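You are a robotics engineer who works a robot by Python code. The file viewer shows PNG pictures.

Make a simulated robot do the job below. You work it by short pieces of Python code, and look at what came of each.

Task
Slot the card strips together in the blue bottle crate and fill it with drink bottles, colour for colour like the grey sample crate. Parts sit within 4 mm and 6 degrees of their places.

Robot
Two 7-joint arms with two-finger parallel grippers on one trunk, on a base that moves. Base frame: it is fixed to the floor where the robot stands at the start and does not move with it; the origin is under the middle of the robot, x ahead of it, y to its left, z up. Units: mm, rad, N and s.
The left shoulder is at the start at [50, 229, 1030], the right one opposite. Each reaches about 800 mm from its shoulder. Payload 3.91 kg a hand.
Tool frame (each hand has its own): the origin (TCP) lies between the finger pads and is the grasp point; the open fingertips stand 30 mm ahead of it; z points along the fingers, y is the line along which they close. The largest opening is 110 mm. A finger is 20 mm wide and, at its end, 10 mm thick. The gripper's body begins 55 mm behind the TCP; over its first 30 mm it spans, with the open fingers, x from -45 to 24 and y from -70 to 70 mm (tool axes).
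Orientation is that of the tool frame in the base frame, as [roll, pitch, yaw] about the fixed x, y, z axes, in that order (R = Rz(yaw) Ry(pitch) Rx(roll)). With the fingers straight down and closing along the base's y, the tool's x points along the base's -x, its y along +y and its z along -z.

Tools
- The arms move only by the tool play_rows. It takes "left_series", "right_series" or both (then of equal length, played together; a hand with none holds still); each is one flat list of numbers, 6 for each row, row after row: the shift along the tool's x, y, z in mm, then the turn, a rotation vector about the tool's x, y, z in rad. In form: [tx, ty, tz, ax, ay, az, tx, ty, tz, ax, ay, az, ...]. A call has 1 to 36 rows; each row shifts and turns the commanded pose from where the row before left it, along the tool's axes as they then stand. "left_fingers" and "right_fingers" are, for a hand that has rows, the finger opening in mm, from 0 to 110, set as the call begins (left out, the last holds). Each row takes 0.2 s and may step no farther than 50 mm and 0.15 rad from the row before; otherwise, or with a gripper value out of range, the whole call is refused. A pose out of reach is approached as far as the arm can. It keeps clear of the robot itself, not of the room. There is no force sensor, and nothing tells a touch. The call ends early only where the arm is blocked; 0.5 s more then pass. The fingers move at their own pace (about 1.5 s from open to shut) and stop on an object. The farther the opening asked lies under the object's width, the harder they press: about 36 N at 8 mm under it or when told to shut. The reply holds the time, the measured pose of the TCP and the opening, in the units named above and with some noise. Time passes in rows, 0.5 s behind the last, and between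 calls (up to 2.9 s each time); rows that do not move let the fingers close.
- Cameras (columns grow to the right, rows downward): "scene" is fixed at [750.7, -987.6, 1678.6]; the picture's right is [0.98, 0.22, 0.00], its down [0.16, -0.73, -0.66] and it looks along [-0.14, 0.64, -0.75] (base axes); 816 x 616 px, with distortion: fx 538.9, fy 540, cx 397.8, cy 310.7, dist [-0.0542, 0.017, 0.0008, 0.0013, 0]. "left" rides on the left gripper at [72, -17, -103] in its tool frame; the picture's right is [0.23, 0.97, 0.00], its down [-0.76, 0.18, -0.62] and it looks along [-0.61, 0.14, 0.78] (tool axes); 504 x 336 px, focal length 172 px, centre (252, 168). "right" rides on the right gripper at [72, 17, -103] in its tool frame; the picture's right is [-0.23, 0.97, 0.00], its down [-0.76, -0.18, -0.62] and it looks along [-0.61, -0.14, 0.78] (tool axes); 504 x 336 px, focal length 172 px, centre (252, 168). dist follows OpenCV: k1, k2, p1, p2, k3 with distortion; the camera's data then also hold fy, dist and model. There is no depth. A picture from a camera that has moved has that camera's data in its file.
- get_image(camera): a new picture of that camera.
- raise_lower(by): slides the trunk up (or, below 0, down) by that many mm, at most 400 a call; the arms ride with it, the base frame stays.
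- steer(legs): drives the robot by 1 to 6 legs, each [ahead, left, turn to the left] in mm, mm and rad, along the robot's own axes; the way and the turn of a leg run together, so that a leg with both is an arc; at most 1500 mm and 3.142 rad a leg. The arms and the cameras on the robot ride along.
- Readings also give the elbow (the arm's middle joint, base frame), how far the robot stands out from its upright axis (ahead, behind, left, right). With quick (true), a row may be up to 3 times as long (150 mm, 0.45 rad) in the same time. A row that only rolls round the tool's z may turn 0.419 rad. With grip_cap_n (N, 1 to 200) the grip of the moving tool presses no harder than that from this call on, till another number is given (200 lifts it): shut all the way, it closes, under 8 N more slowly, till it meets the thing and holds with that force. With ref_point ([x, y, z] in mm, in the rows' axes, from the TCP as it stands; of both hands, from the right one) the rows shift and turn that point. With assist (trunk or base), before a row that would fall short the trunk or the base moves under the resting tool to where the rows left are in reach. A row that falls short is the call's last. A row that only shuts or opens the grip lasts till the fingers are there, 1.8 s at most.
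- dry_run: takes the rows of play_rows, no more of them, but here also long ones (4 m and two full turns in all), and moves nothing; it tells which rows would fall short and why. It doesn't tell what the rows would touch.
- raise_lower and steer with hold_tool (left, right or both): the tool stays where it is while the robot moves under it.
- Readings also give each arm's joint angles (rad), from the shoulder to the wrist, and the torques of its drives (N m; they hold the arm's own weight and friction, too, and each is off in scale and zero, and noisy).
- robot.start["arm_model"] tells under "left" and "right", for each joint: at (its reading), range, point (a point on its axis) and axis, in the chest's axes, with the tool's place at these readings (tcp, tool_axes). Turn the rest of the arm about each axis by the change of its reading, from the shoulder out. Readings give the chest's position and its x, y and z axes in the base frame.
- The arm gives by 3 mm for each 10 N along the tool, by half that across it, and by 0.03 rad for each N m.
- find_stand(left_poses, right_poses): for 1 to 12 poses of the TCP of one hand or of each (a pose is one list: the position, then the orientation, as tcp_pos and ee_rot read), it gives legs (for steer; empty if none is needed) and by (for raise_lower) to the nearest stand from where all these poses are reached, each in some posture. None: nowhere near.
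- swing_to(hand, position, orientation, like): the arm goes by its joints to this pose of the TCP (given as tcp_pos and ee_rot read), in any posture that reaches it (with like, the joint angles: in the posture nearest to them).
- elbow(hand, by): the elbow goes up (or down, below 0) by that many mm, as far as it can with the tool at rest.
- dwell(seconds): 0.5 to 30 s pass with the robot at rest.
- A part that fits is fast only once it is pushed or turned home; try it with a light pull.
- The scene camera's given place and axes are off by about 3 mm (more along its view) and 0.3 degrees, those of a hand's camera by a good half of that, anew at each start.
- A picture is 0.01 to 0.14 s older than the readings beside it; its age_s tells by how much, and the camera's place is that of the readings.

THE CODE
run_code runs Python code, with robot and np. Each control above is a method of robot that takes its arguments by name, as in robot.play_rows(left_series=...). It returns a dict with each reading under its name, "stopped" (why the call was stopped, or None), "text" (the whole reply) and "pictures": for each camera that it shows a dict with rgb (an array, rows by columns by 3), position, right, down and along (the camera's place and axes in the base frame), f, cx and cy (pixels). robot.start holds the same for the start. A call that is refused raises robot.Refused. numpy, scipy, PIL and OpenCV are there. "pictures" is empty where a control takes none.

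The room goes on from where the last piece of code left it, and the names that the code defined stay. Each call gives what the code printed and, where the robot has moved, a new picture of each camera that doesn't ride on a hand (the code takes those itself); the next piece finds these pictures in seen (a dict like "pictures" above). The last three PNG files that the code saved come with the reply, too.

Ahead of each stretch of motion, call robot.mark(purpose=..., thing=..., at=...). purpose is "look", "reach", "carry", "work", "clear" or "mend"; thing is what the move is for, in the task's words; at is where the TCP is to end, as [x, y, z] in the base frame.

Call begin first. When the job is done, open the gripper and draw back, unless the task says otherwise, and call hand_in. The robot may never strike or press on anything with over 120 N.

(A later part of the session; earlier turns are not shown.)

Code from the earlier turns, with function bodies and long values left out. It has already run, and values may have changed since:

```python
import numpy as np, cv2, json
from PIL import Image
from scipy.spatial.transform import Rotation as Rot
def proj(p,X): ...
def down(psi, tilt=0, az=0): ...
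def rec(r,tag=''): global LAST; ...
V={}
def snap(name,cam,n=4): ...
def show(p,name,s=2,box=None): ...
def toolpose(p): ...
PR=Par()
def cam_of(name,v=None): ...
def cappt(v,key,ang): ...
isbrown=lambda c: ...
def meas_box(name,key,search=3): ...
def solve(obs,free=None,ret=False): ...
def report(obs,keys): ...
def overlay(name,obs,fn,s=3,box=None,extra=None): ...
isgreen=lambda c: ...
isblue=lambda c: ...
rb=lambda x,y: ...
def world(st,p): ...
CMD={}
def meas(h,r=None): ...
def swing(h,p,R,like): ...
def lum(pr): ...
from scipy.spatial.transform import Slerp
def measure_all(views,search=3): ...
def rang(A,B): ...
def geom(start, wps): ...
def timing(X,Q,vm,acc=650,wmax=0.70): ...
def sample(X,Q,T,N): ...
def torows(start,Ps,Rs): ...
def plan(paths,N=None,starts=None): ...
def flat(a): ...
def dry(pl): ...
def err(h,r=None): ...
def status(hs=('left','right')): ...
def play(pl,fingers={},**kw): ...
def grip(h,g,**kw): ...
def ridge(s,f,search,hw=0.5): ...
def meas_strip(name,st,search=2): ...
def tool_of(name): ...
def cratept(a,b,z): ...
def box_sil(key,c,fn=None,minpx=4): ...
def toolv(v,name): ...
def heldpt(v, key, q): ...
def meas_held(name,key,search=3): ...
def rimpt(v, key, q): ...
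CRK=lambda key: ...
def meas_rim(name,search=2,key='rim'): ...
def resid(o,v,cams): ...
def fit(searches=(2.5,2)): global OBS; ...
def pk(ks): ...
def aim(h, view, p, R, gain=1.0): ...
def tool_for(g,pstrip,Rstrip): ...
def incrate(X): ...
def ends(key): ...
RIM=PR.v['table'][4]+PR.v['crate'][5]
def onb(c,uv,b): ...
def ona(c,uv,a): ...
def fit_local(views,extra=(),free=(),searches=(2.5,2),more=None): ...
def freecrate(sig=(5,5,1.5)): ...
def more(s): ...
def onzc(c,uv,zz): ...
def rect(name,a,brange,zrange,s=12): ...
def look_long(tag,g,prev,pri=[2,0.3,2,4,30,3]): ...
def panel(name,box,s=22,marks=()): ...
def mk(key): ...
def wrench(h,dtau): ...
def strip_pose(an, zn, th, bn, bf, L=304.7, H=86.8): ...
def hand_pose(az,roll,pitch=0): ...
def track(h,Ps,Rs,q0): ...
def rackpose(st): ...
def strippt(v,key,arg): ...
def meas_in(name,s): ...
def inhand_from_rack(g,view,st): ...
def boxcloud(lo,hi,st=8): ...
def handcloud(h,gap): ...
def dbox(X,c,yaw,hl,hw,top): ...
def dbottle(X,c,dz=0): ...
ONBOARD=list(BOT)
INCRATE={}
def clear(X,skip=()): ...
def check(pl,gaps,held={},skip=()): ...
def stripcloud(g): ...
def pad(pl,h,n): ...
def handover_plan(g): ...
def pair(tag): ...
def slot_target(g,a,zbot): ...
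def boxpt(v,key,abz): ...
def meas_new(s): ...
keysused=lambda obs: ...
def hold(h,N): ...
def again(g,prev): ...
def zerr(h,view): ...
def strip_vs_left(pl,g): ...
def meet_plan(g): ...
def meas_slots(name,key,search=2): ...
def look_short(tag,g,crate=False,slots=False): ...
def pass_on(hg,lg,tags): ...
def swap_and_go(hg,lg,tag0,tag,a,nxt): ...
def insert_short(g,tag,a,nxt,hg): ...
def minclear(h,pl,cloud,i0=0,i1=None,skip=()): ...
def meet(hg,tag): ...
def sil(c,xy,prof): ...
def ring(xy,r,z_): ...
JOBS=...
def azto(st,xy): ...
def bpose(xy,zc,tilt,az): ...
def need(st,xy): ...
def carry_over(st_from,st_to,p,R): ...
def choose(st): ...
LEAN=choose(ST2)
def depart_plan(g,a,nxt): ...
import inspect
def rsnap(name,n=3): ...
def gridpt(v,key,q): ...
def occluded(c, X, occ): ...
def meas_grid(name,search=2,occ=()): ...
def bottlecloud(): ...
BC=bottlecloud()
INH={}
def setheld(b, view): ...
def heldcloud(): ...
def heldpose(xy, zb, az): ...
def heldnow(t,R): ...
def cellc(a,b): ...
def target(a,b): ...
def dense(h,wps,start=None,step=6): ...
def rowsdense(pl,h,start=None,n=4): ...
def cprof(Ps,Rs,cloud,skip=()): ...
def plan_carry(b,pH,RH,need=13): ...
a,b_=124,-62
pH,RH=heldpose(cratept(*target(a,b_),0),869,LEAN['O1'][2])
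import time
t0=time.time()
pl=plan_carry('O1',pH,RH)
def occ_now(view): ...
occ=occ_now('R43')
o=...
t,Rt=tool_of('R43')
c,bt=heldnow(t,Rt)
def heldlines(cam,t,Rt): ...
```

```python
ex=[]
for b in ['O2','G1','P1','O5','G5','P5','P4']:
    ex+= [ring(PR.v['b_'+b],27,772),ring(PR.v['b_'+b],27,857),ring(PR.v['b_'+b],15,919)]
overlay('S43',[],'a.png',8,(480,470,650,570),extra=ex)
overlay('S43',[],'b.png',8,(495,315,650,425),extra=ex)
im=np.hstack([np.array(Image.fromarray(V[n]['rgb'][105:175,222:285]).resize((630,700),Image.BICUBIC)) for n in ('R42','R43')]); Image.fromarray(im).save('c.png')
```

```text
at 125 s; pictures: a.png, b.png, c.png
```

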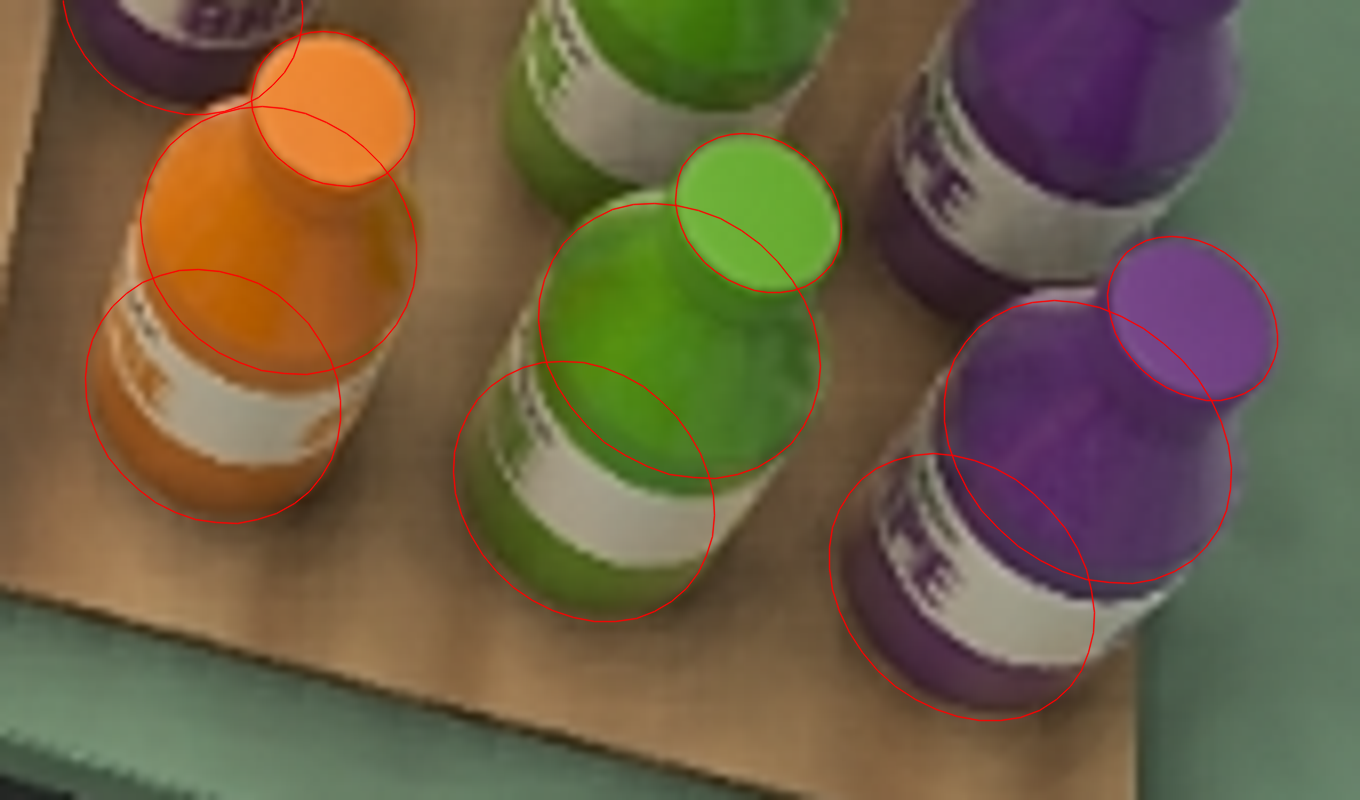

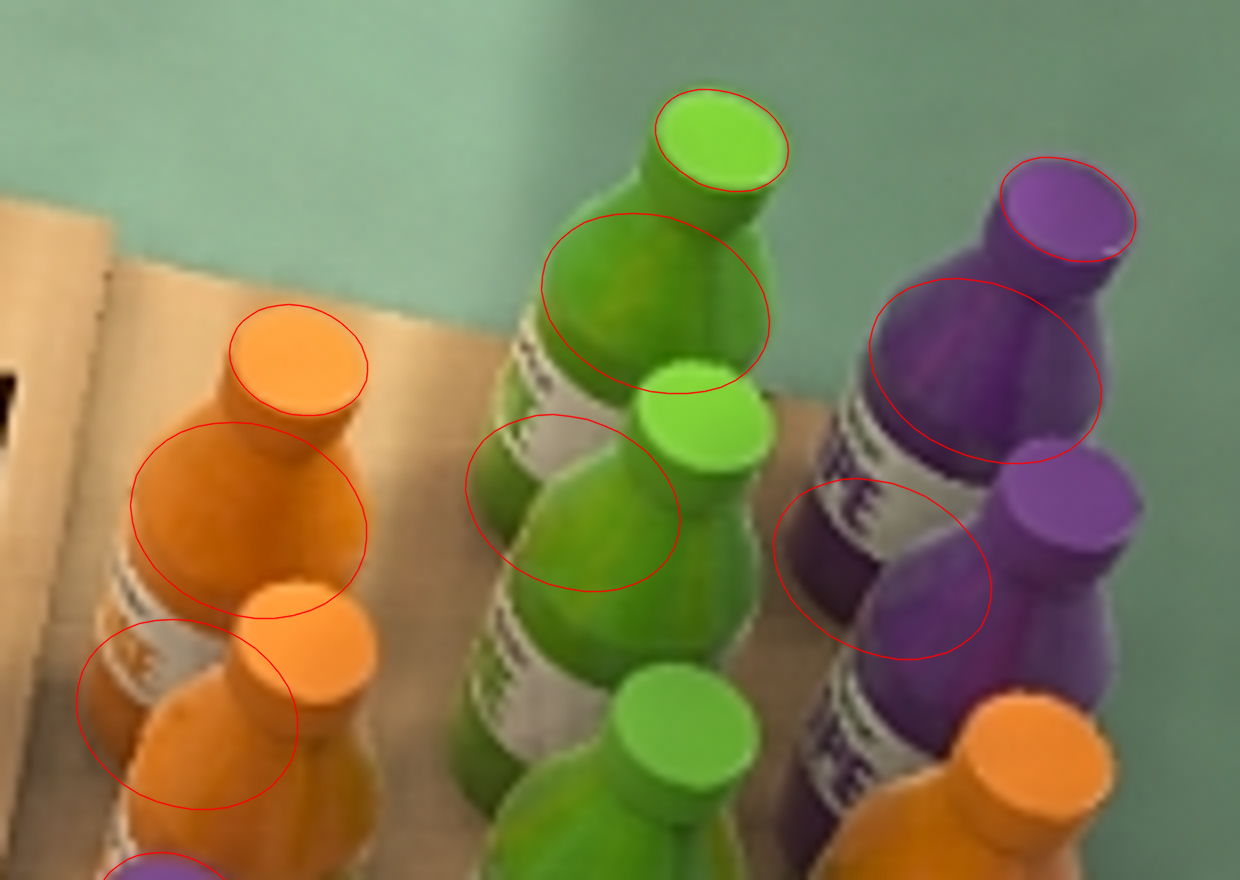

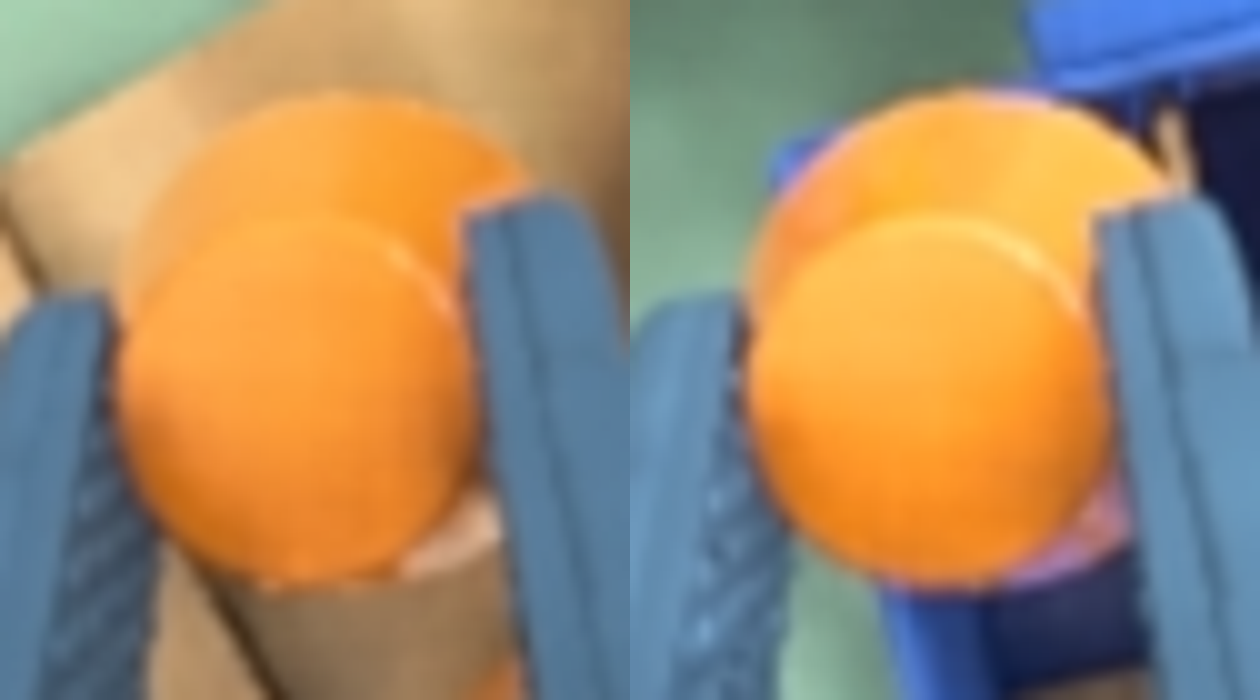

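```python
def plan_insert(view,a,b,az,gain=0.85,zb=768.4):
    t,Rt=tool_of(view); c,bt=heldnow(t,Rt); xy=cratept(*target(a,b),0)
    p1,R1=heldpose(xy,bt[2],az); pc,Rc=aim('right',view,p1,R1,gain)
    pc[2]=CMD['right'][0][2]; dz=bt[2]-zb
    w=[dict(p=pc-[0,0,5],R=Rc,r=3,v=40),dict(p=pc-[0,0,bt[2]-848],R=Rc,v=65),dict(p=pc-[0,0,dz-9],R=Rc,v=170),dict(p=pc-[0,0,dz],R=Rc,v=40)]
    print('bottom now',incrate(bt)[0],'aim',np.round(target(a,b),1),'shift',(pc-CMD['right'][0])[:2])
    return plan({'right':w})
pl=plan_insert('R43',124,-62,LEAN['O1'][2]); print(pl['right'][0]); d=dry(pl); print(d)
assert 'every row' in d
play(pl); status(['right']); print(LAST['right_joint torques'])
rsnap('R44',4); snap('S44','scene')
t,Rt=toolpose(V['R44']); c,bt=heldnow(t,Rt); print('cap',incrate(c),'bottom',incrate(bt))
show(V['R44'],'a.png',3); show(V['S44'],'b.png',6,(420,60,620,290))
```

```text
bottom now [122.86 -59.64 868.57] aim [123.5 -61.7] shift [-0.77  0.85]
[[ 781.03  236.35 1021.29]
 [ 781.03  236.35 1008.5 ]
 [ 781.03  236.35  983.61]
 [ 781.03  236.35  951.01]
 [ 781.03  236.35  935.93]
 [ 781.03  236.35  928.85]]
every row is in reach
right tcp [781.7 235.6 927.8] err [ 0.67 -0.75 -1.05] [-1.5   1.76 -0.79] gap 28.4 q [ 1.15  0.41 -1.06  1.02 -2.25  1.23  0.43]
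t 126.3 chest z 1201.3 stopped None
[15.14, 2.11, 4.61, 1.99, -0.26, -0.72, -0.08]
cap [[124.4  -61.09 910.22]] bottom [[124.2  -61.98 768.23]]
at 126 s; pictures: scene, a.png, b.png
```

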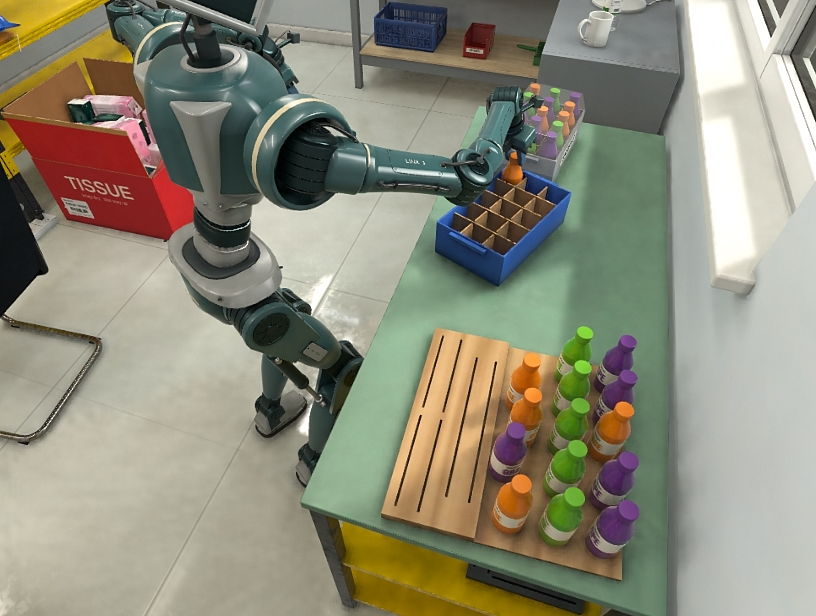

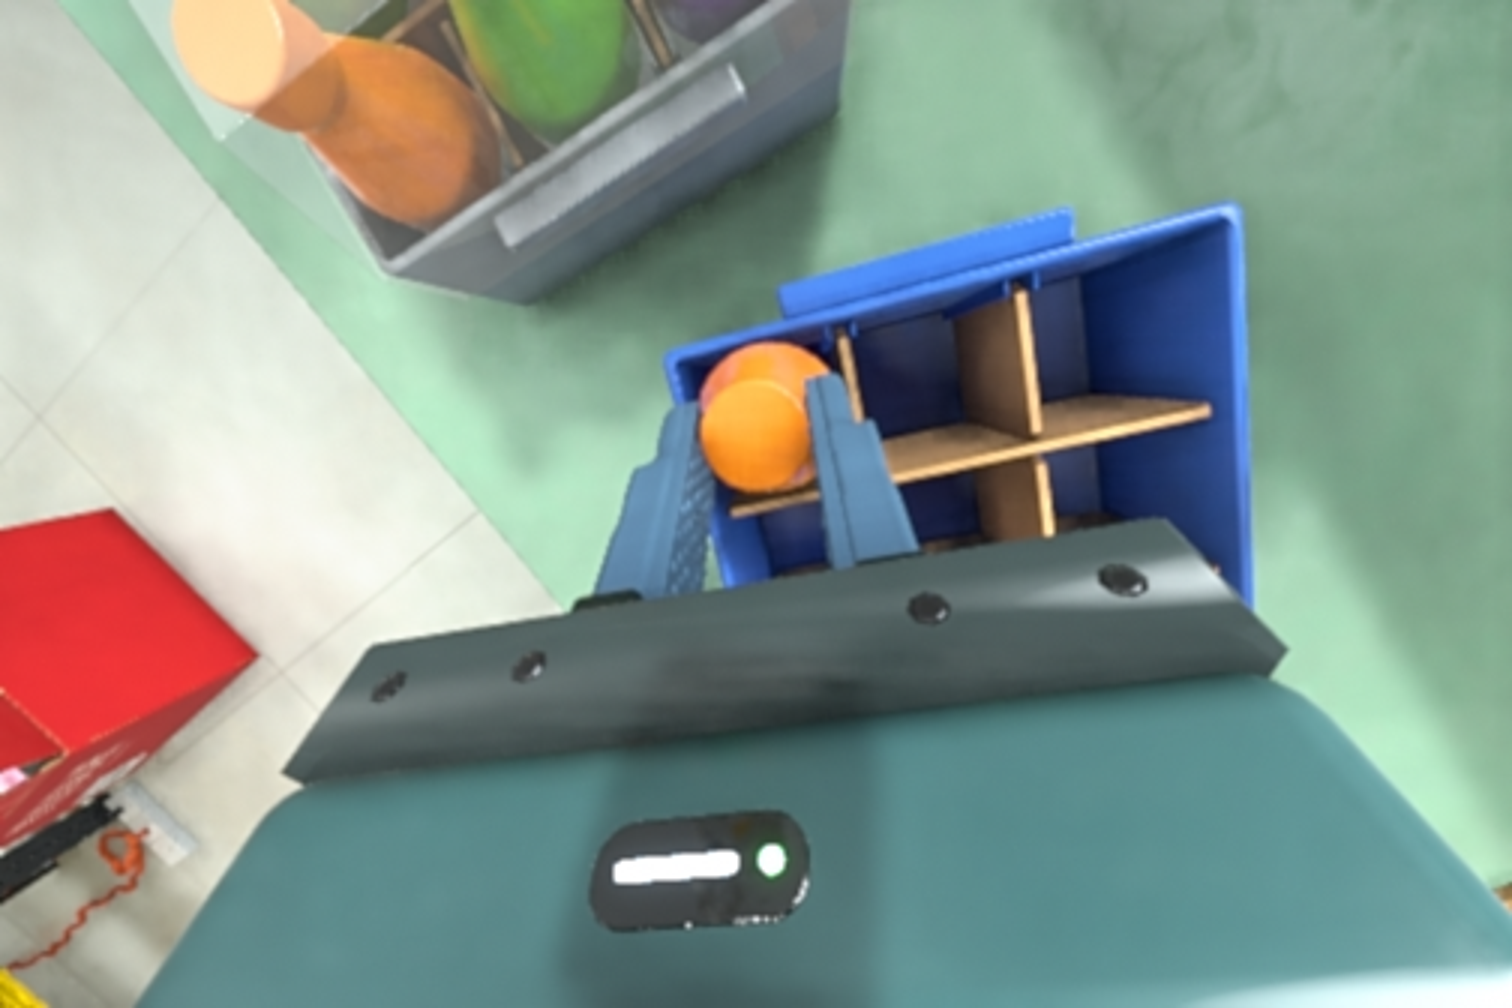

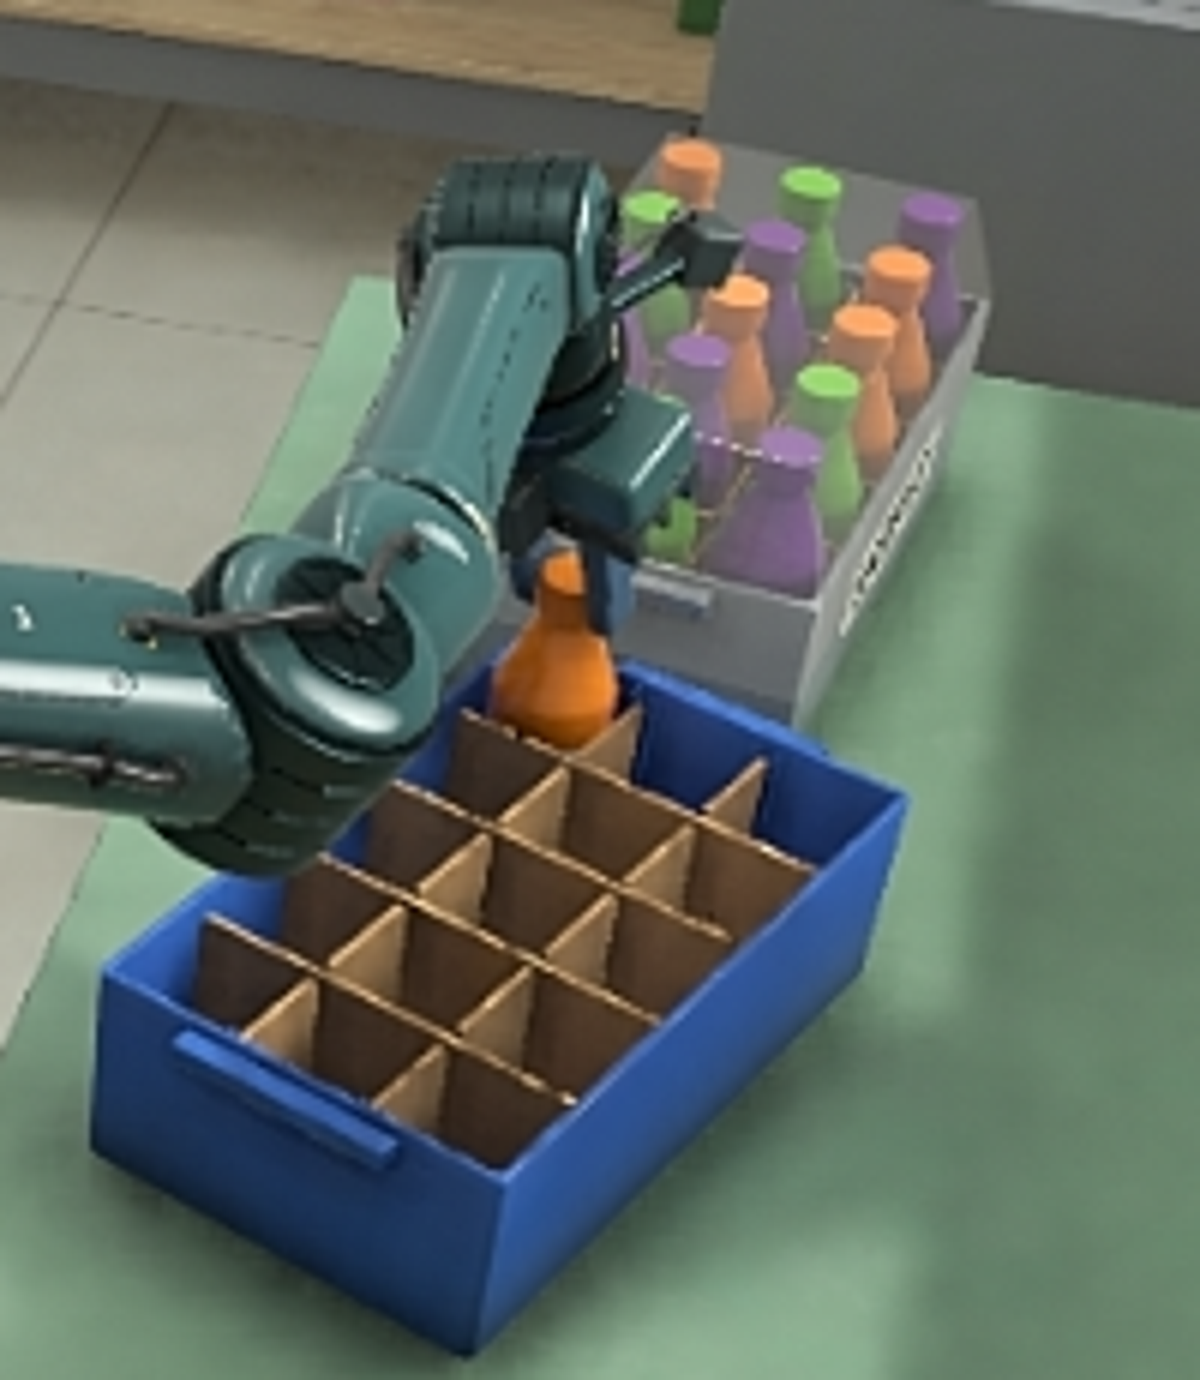

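```python
robot.mark(purpose='clear',thing='orange drink bottle',at=[float(x) for x in CMD['right'][0]+[0,0,45]])
grip('right',43); status(['right']); print(LAST['right_joint torques'])
INCRATE['O1']=bt[:2].copy()
rsnap('R45',4); snap('S45','scene'); V['S45']['gone']=V['R45']['gone']
occ=[(xy,0) for xy in INCRATE.values()]
for n in ('R45',): V[n]['gone']=V[n]['gone']
freecrate((2,2,0.6))
o=fit_local(['R45'],free=['crate','grid'],searches=(2.5,2,2),more=lambda s:meas_grid('R45',s,occ)+meas_grid('S33',s)+meas_rim('S33',s)+meas_box('S33','crate',s))
report(o,['e_R45','crate','grid'])
overlay('R45',o,'a.png',6,(205,55,430,215),extra=[ring(INCRATE['O1'],15,918),ring(INCRATE['O1'],27,860)])
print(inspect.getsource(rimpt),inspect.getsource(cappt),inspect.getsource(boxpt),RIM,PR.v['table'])
```

```text
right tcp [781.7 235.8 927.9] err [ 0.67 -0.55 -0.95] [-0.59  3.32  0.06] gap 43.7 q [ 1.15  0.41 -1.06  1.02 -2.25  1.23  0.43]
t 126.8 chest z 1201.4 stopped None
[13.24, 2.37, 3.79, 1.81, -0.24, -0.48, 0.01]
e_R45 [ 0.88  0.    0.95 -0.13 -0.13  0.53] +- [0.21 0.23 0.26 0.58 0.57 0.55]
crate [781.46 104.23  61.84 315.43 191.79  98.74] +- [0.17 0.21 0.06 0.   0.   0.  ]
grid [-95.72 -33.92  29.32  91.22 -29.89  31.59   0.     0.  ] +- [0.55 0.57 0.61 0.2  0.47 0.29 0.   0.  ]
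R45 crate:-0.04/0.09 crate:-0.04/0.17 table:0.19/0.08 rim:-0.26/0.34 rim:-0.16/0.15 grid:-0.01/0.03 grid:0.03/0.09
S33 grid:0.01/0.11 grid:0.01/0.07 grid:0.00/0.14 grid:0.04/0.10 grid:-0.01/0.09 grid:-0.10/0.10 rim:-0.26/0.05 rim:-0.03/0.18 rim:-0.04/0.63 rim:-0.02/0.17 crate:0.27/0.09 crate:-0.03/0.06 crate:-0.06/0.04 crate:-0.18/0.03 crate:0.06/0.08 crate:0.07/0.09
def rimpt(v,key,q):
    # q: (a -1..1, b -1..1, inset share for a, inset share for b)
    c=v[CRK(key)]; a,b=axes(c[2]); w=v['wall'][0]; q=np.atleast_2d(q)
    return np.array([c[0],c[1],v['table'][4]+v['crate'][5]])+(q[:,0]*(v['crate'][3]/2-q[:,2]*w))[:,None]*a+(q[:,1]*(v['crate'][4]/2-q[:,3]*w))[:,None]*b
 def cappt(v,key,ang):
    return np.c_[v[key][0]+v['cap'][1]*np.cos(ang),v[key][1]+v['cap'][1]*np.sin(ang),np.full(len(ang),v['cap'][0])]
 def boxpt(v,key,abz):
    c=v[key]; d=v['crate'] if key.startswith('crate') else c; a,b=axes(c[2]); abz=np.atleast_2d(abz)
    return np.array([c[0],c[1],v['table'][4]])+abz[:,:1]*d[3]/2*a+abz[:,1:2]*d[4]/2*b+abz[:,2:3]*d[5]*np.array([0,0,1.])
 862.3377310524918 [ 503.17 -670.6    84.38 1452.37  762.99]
at 127 s; pictures: scene, a.png
```

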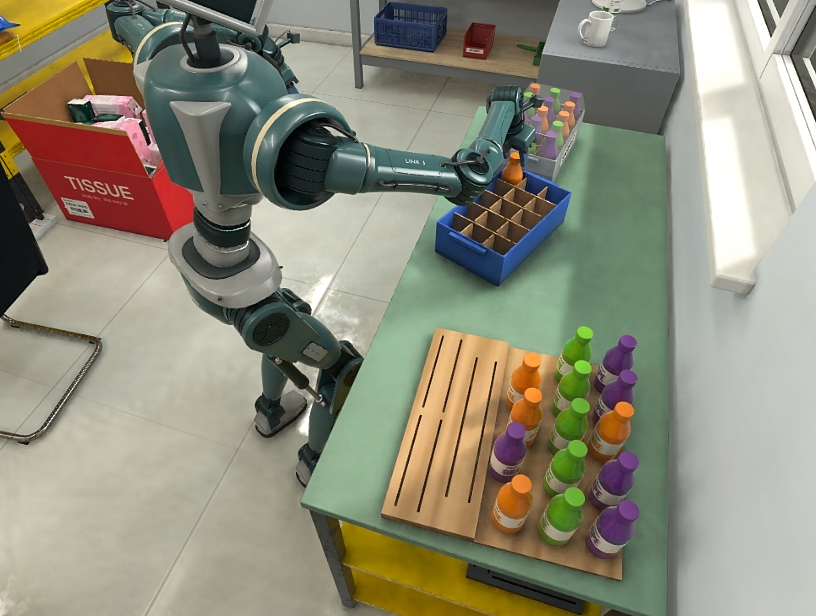

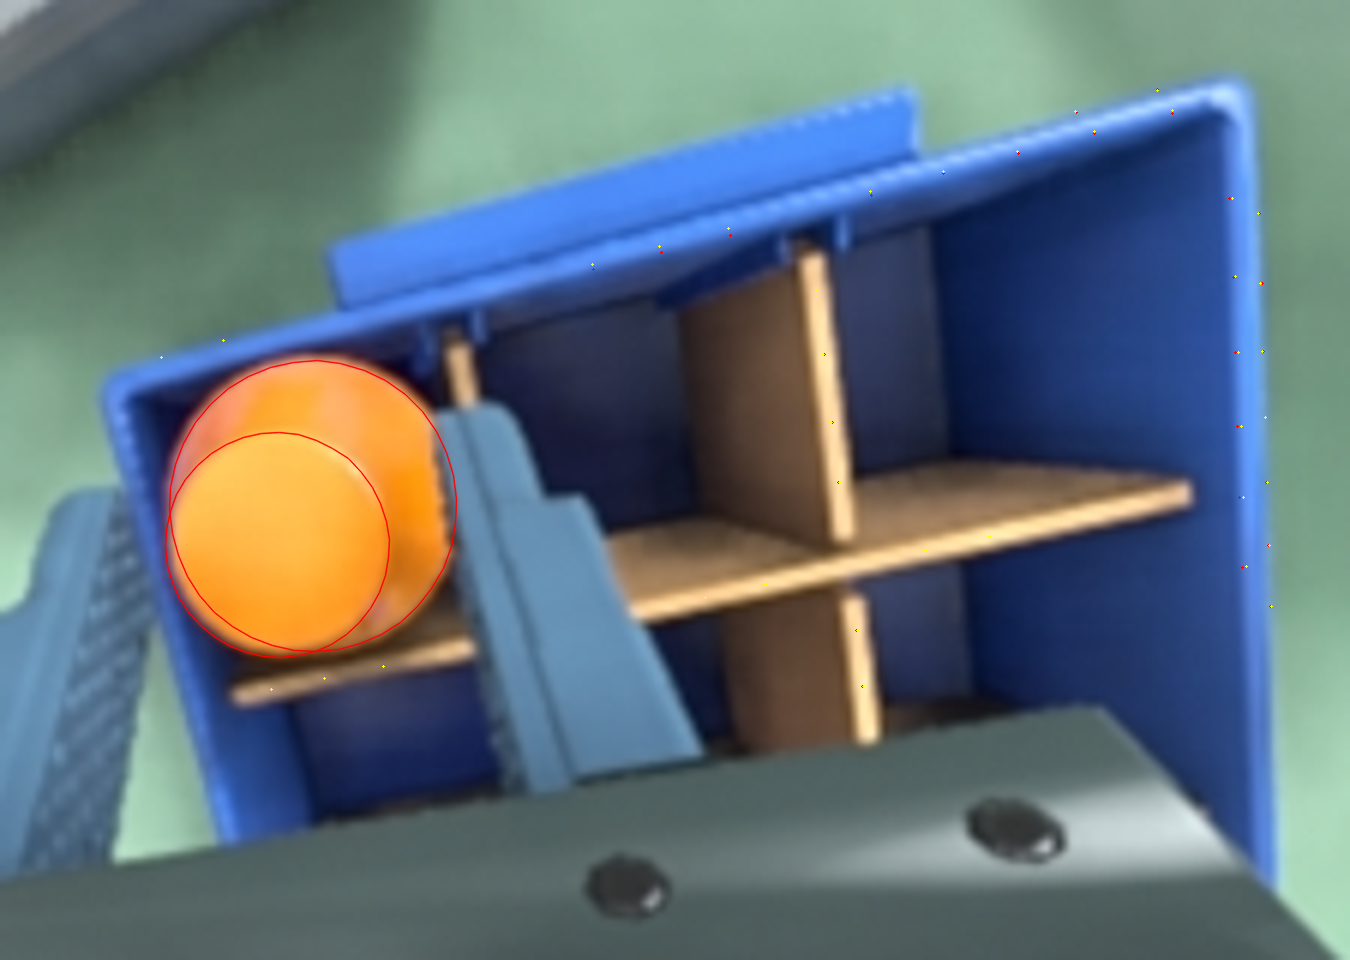

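```python
def plan_reach(b,gap=45,need=16):
    t_,a1,a2=LEAN[b]; pG,RG=bpose(PR.v['b_'+b],911,t_,a1); p0,R0=CMD['right']; hand=handcloud('right',gap); hand=np.vstack([hand[hand[:,2]>-20],hand[hand[:,2]<=-20][::4]]); cand=[]
    for z1 in (50,62,80):
      for z2 in (50,62,80):
        for r1 in (120,70,40,20):
          for r2 in (120,70,40,20):
            w=[dict(p=p0+[0,0,14],R=R0,v=130),dict(p=p0+[0,0,z1],r=r1),dict(p=pG+[0,0,z2],r=r2),dict(p=pG+[0,0,22],R=RG),dict(p=pG,R=RG,v=90)]
            X,Q,vm=geom(CMD['right'],w); cand.append((timing(X,Q,vm)[-1]-0.0005*(r1+r2),(z1,z2,r1,r2),w))
    cand.sort(key=lambda c:c[0])
    for T,par,w in cand:
        pl=plan({'right':w}); Ps,Rs=rowsdense(pl,'right',n=4)
        c=cprof(Ps,Rs,hand); v=np.array([x[1] for x in c])
        ds=np.linalg.norm((Ps-p0)[:,:2],axis=1); de=np.linalg.norm((Ps-pG)[:,:2],axis=1)
        req=np.minimum(need,np.minimum(v[0]-1+0.5*ds,v[-1]-1+0.6*de))
        if (v>=req).all():
            mid=(ds>25)&(de>25)
            print('reach',b,par,'rows',len(pl['right'][0]),'clear',min([c[i] for i in np.where(mid)[0]],key=lambda x:x[1]),'ends',c[0],c[-1])
            return pl
    raise RuntimeError('no reach')
COL={'O':'orange','G':'green','P':'purple'}
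def do_reach(b,gap=45):
    pl=plan_reach(b,gap); d=dry(pl)
    if 'every row' not in d: print(d); raise RuntimeError('reach')
    robot.mark(purpose='reach',thing=COL[b[0]]+' drink bottle',at=[float(x) for x in pl['right'][0][-1]])
    play(pl); status(['right'])
    n='Rg'+b; rsnap(n); o=fit_local([n],searches=(2.5,2)); print('e',PR.v['e_'+n],[x['key'] for x in o])
    c,off,u=setheld(b,n); print('cap in tool',c,'y off',round(off,2))
    overlay(n,o,'a.png',4,(130,40,400,220),extra=[ring(PR.v['b_'+b],15,919)])
    return off,c
t0=time.time(); pl=plan_reach('G1',43); print(time.time()-t0); print(pl['right'][0]); print(dry(pl))
```

```text
reach G1 (62, 50, 20, 40) rows 17 clear ('G1', 28.0731462508262) ends ('O1', 6.382675174757466) ('G1', 6.505125053071961)
5.834476947784424
[[ 781.03  236.35  942.4 ]
 [ 781.31  235.4   978.73]
 [ 792.79  196.59  989.91]
 [ 805.77  152.71  988.87]
 [ 818.74  108.83  987.84]
 [ 831.72   64.96  986.8 ]
 [ 844.7    21.08  985.77]
 [ 857.68  -22.8   984.73]
 [ 870.66  -66.67  983.7 ]
 [ 883.64 -110.55  982.66]
 [ 896.62 -154.43  981.62]
 [ 909.6  -198.3   980.59]
 [ 922.58 -242.18  979.55]
 [ 935.55 -286.05  978.26]
 [ 944.44 -316.11  959.3 ]
 [ 944.84 -317.45  939.91]
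 [ 944.84 -317.45  927.78]]
every row is in reach
at 127 s; pictures: scene
```

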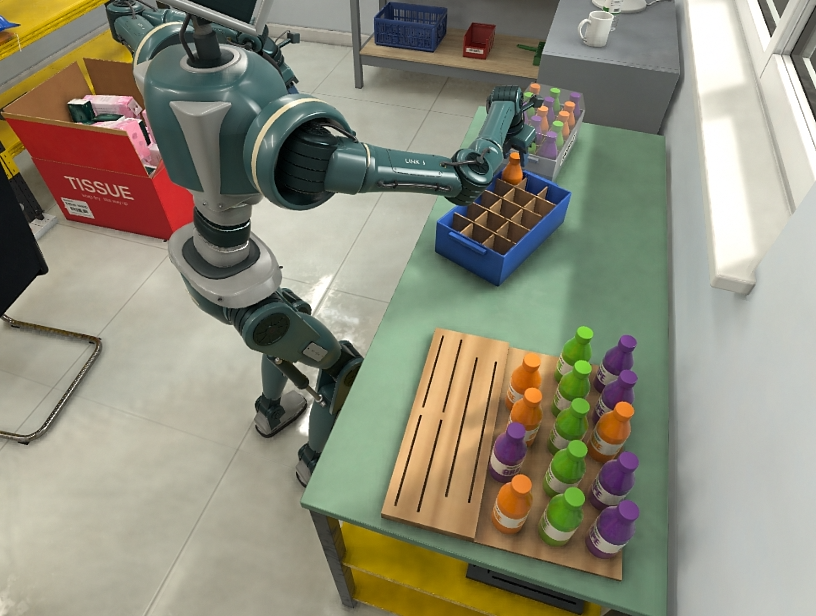

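```python
def lagged(Ps,Rs,n,tau=0.13):
    dt=0.2/n; k=1-np.exp(-dt/tau); ex=2*n
    Ps=np.vstack([Ps,np.repeat(Ps[-1:],ex,0)]); Q=Rot.from_matrix(np.concatenate([Rs,np.repeat(Rs[-1:],ex,0)])); rv=(Q*Q[0].inv()).as_rotvec()
    Y=np.c_[Ps,rv]; Z=Y.copy()
    for i in range(1,len(Y)): Z[i]=Z[i-1]+k*((Y[i]+Y[i-1])/2-Z[i-1])
    return Z[:,:3],(Rot.from_rotvec(Z[:,3:])*Q[0]).as_matrix()
def okpath(pl,cloud,need,slope,tol,skip=()):
    p0=CMD['right'][0]; pG=pl['right'][0][-1]; D=rowsdense(pl,'right',n=4); res=[]
    v0=cprof([p0],[CMD['right'][1]],cloud,skip)[0][1]; v1=cprof([pG],[pl['right'][1][-1]],cloud,skip)[0][1]
    for Ps,Rs in (lagged(*D,4),D):
        ds=np.linalg.norm((Ps-p0)[:,:2],axis=1); de=np.linalg.norm((Ps-pG)[:,:2],axis=1)
        req=np.minimum(need,np.minimum(v0-tol+slope*ds,v1-tol+slope*de)); c=[None]*len(Ps)
        for i in np.argsort(np.abs(np.minimum(ds,de)-12)):
            c[i]=cprof(Ps[i:i+1],Rs[i:i+1],cloud,skip)[0]
            if c[i][1]<req[i]: return None
        res+=[c[i] for i in np.where((ds>30)&(de>30))[0]]
    k,v=min(res,key=lambda x:x[1]); return k,round(v),round(v0,1),round(v1,1)
def plan_reach(b,gap=45,need=16):
    t_,a1,a2=LEAN[b]; pG,RG=bpose(PR.v['b_'+b],911,t_,a1); p0,R0=CMD['right']; hand=handcloud('right',gap); hand=np.vstack([hand[hand[:,2]>-20],hand[hand[:,2]<=-20][::4]]); cand=[]
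    for z1 in (62,75,90):
      for z2 in (62,75,90):
        for r1 in (140,80,45):
          for r2 in (140,80,45):
            w=[dict(p=p0+[0,0,24],R=R0,v=130),dict(p=p0+[0,0,z1],r=r1),dict(p=pG+[0,0,z2],r=r2),dict(p=pG+[0,0,40],R=RG),dict(p=pG,R=RG,v=105)]
            X,Q,vm=geom(CMD['right'],w); cand.append((timing(X,Q,vm)[-1]-0.0005*(r1+r2),(z1,z2,r1,r2),w))
    cand.sort(key=lambda c:c[0])
    for T,par,w in cand:
        pl=plan({'right':w}); k=okpath(pl,hand,need,0.5,1.5)
        if k: print('reach',b,par,'rows',len(pl['right'][0]),'clear',k); return pl
    raise RuntimeError('no reach')
def plan_carry(b,pH,RH,need=14):
    p0,R0=CMD['right']; hc=heldcloud(); hand=handcloud('right',29)[::3]; cand=[]
    for z1 in (122,140,172,190):
      for z2 in (28,48,74,90):
        for r1 in (200,110,60,30):
          for r2 in (110,60,30):
            w=[dict(p=p0+[0,0,8],R=R0,v=90),dict(p=p0+[0,0,z1],r=r1),dict(p=pH+[0,0,z2],r=r2),dict(p=pH+[0,0,4],R=RH),dict(p=pH,R=RH,v=45)]
            X,Q,vm=geom(CMD['right'],w); cand.append((timing(X,Q,vm)[-1]-0.0005*(r1+r2),(z1,z2,r1,r2),w))
    cand.sort(key=lambda c:c[0])
    for T,par,w in cand:
        pl=plan({'right':w}); k=okpath(pl,hc,need,0.22,0.8,skip=(b,))
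        if k:
            Ps,Rs=pl['right']; print('carry',par,'rows',len(Ps),'bottle clear',k,'hand',min(cprof(Ps,Rs,hand,(b,)),key=lambda x:x[1])); return pl
    raise RuntimeError('no carry')
pl=plan_reach('G1',43); print(pl['right'][0])
do_reach('G1',43)
```

```text
reach G1 (75, 90, 140, 140) rows 18 clear ('O1', 39, 6.4, 6.5)
[[ 781.03  236.35  942.14]
 [ 782.34  231.91  969.82]
 [ 792.54  197.43  993.96]
 [ 805.08  155.02 1003.39]
 [ 817.89  111.74 1006.91]
 [ 830.73   68.32 1008.07]
 [ 843.57   24.91 1009.17]
 [ 856.41  -18.51 1010.26]
 [ 869.26  -61.93 1011.35]
 [ 882.1  -105.35 1012.44]
 [ 894.94 -148.77 1013.53]
 [ 907.79 -192.19 1014.57]
 [ 920.63 -235.59 1013.32]
 [ 933.29 -278.41 1006.18]
 [ 943.5  -312.93  984.34]
 [ 944.84 -317.45  960.5 ]
 [ 944.84 -317.45  940.52]
 [ 944.84 -317.45  927.78]]
reach G1 (75, 90, 140, 140) rows 18 clear ('O1', 39, 6.4, 6.5)
right tcp [ 943.2 -316.2  926.6] err [-1.64  1.25 -1.18] [ 3.37 -3.02  3.15] gap 43.7 q [ 0.72  1.91 -1.36  1.68 -1.5   0.47  0.29]
t 130.9 chest z 1200.9 stopped None
e [ 0.03 -0.8   0.95 -0.39 -0.11  1.02] ['crate', 'crate', 'crate', 'b_P1', 'b_P2', 'rim']
cap in tool [ 0.01  0.   19.88] y off 0.12
at 131 s; pictures: scene, a.png
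```

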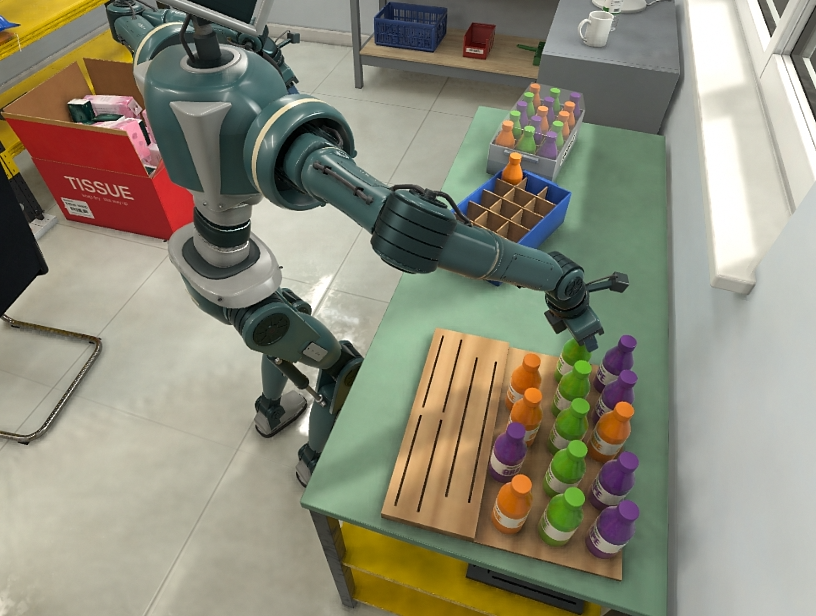

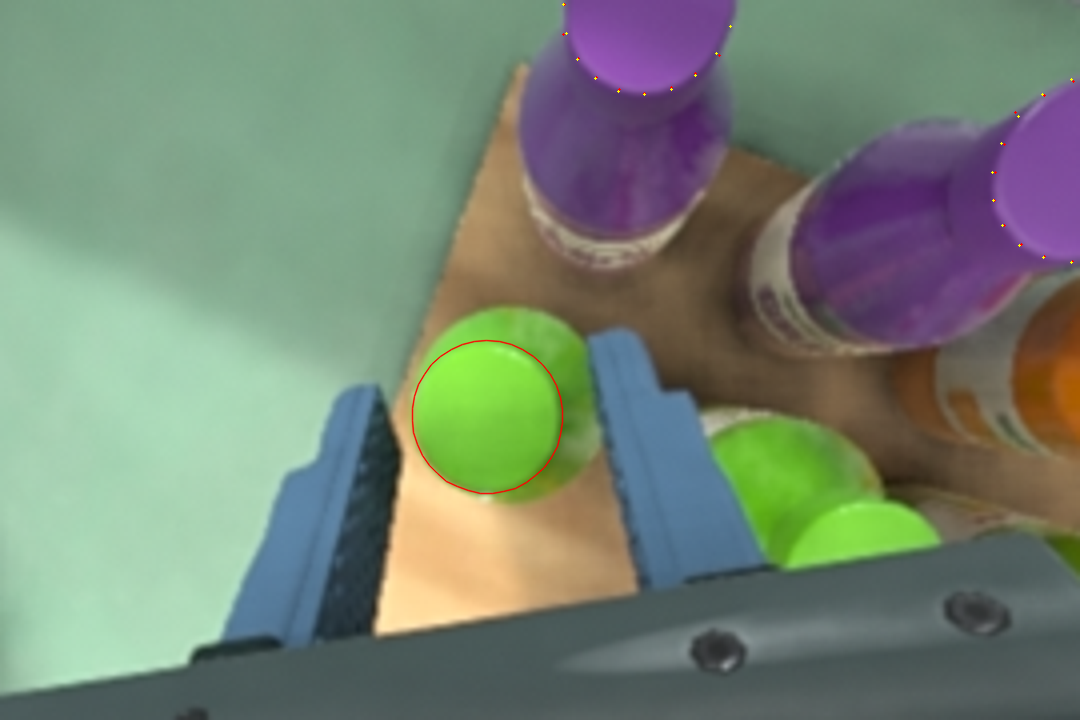

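```python
CELL={b:(a,c) for b,a,c in JOBS}
def fit_hover(n,s):
    occ=occ_now(n); V[s]['gone']=V[n]['gone']
    return fit_local([n],free=['grid'],searches=(2.5,2),more=lambda q:meas_grid(n,q,occ))
def regrid(sig=0.5):
    PR.add('grid',PR.v['grid'].copy(),[sig]*6+[0.003,0.002])
def do_carry(b):
    grip('right',18); g=LAST['right_finger_gap']; print('gap',g); assert 26.5<g<30.5
    a,c=CELL[b]; pH,RH=heldpose(cratept(*target(a,c),0),869.5,LEAN[b][2]); pl=plan_carry(b,pH,RH); d=dry(pl)
    if 'every row' not in d: print(d); raise RuntimeError('reach')
    robot.mark(purpose='carry',thing=COL[b[0]]+' drink bottle',at=[float(x) for x in pH-[0,0,102]])
    ONBOARD.remove(b); play(pl); status(['right']); print(LAST['right_joint torques']); global TQH; TQH=np.array(LAST['right_joint torques'])
    n,s='Rh'+b,'Sh'+b; rsnap(n,4); snap(s,'scene'); regrid(); o=fit_hover(n,s); report(o,['e_'+n,'grid'])
    t,Rt=tool_of(n); cc,bt=heldnow(t,Rt); print('cap',incrate(cc)[0],'bottom',incrate(bt)[0],'cell',np.round(cellc(a,c),1),'gap',LAST['right_finger_gap'])
    overlay(n,o,'a.png',4,(130,40,400,220),extra=heldlines(0,t,Rt))
    u=proj(cam_of(s),bt)[0].astype(int); overlay(s,[],'b.png',7,(u[0]-50,u[1]-75,u[0]+50,u[1]+35),extra=heldlines(0,t,Rt)[:2])
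    return incrate(bt)[0]
do_carry('G1')
```

```text
gap 29.4
carry (122, 28, 200, 110) rows 15 bottle clear ('crate', 26, 23.2, 7.0) hand ('G2', 37.04946872337647)
right tcp [ 834.3  206.4 1029.2] err [-0.08  0.73  0.2 ] [-1.27  1.76 -5.38] gap 29.3 q [ 1.24  0.49 -0.92  1.11 -2.32  1.43  0.52]
t 135.1 chest z 1201.5 stopped None
[14.41, 2.79, 4.52, 2.2, -0.38, -0.84, -0.02]
e_RhG1 [ 0.33 -0.55 -0.38 -0.82 -0.12  0.46] +- [0.21 0.29 0.29 0.48 0.57 0.55]
grid [-95.72 -33.92  29.32  91.02 -30.69  31.59   0.     0.  ] +- [0.5  0.5  0.5  0.34 0.29 0.5  0.   0.  ]
RhG1 crate:-0.09/0.09 table:0.30/0.11 table:-0.27/0.05 rim:-0.19/0.12 grid:0.03/0.04 grid:0.14/0.02
cap [ 124.12    1.14 1011.15] bottom [124.02   1.31 869.15] cell [123.3   0.7   3.8   2.6] gap 29.3
at 135 s; pictures: scene, a.png, b.png
```

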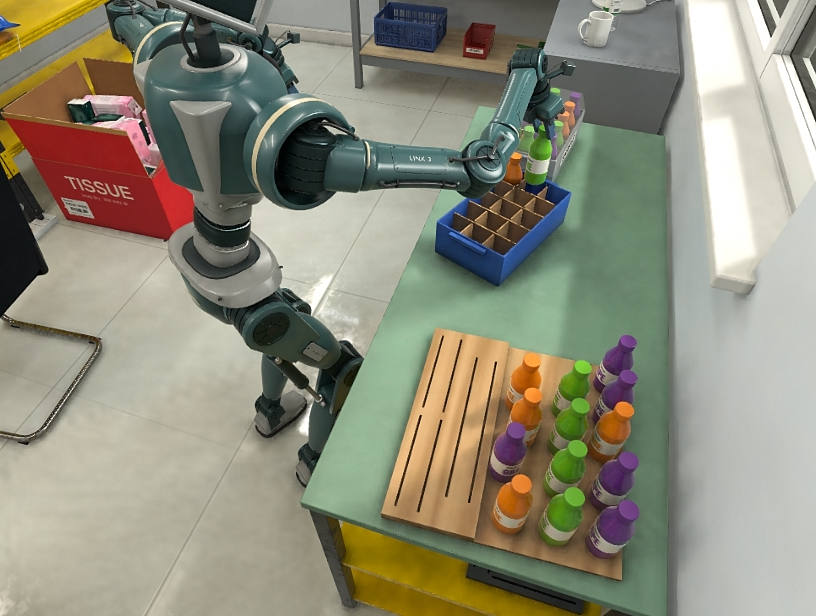

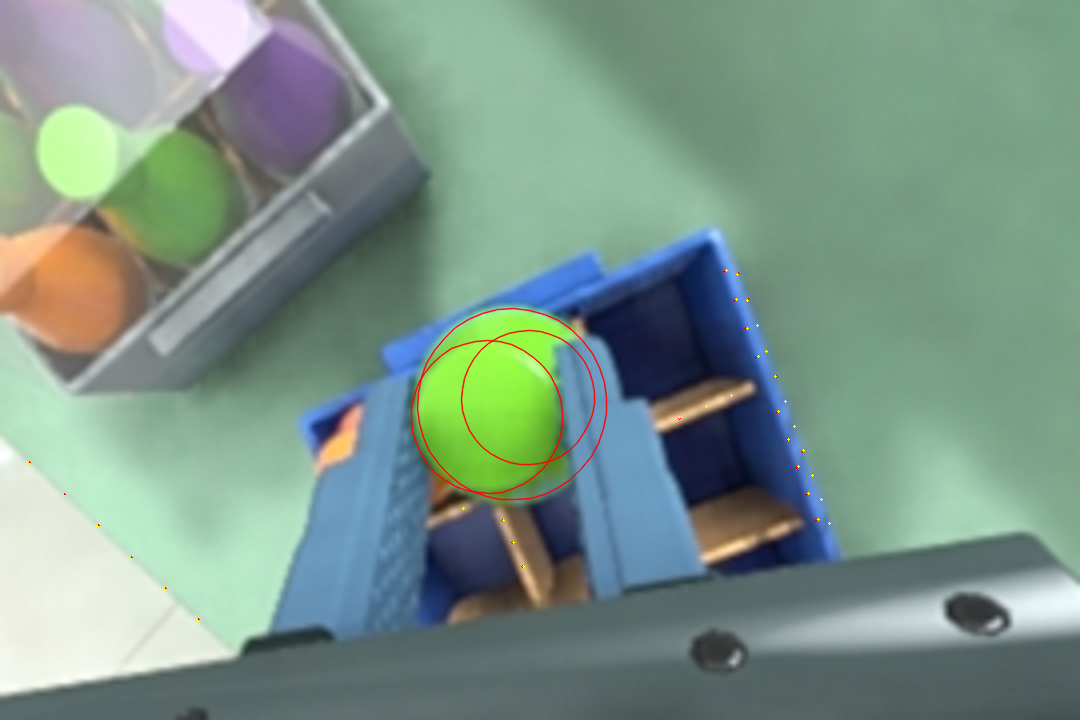

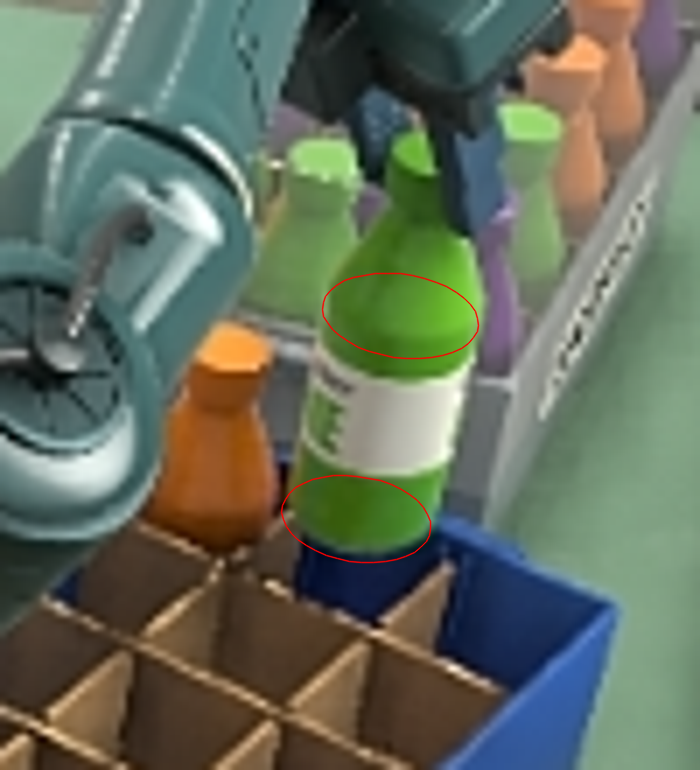

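```python
def do_insert(b,zb=767.0,gain=0.85):
    a,c=CELL[b]; pl=plan_insert('Rh'+b,a,c,LEAN[b][2],gain,zb); d=dry(pl)
    if 'every row' not in d: print(d); raise RuntimeError('reach')
    play(pl); status(['right']); print('dTorque',np.array(LAST['right_joint torques'])-TQH)
    n='Ri'+b; rsnap(n,4); occ=occ_now(n); regrid(); o=fit_local([n],free=['grid'],searches=(2.5,2),more=lambda q:meas_grid(n,q,occ)); report(o,['e_'+n,'grid'])
    t,Rt=tool_of(n); cc,bt=heldnow(t,Rt); print('cap',incrate(cc)[0],'bottom',incrate(bt)[0],'raw z',heldnow(*toolpose(V[n]))[1][2].round(1))
    overlay(n,o,'a.png',4,(130,40,400,220),extra=heldlines(0,t,Rt)[1:])
    return bt
bt=do_insert('G1')
```

```text
bottom now [124.02   1.31 869.15] aim [123.6   0.4] shift [-0.77 -0.13]
right tcp [834.2 205.8 926.9] err [0.59 0.26 0.05] [-2.05 -0.21  0.37] gap 29.3 q [ 1.09  0.48 -0.96  1.04 -2.36  1.22  0.53]
t 137.0 chest z 1201.5 stopped None
dTorque [ 0.45  0.52 -0.09  0.11 -0.08  0.13 -0.05]
e_RiG1 [ 0.61 -0.24  0.59 -0.09 -0.03  0.49] +- [0.15 0.09 0.27 0.58 0.57 0.52]
grid [-95.72 -33.92  29.32  91.6  -30.69  31.59   0.     0.  ] +- [0.5  0.5  0.5  0.21 0.5  0.5  0.   0.  ]
RiG1 crate:-0.10/0.10 crate:-0.01/0.15 table:0.12/0.10 rim:-0.21/0.12 rim:-0.10/0.12 grid:-0.06/0.05
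cap [123.98   0.36 910.53] bottom [123.87   0.39 768.53] raw z 767.9
at 137 s; pictures: scene, a.png
```

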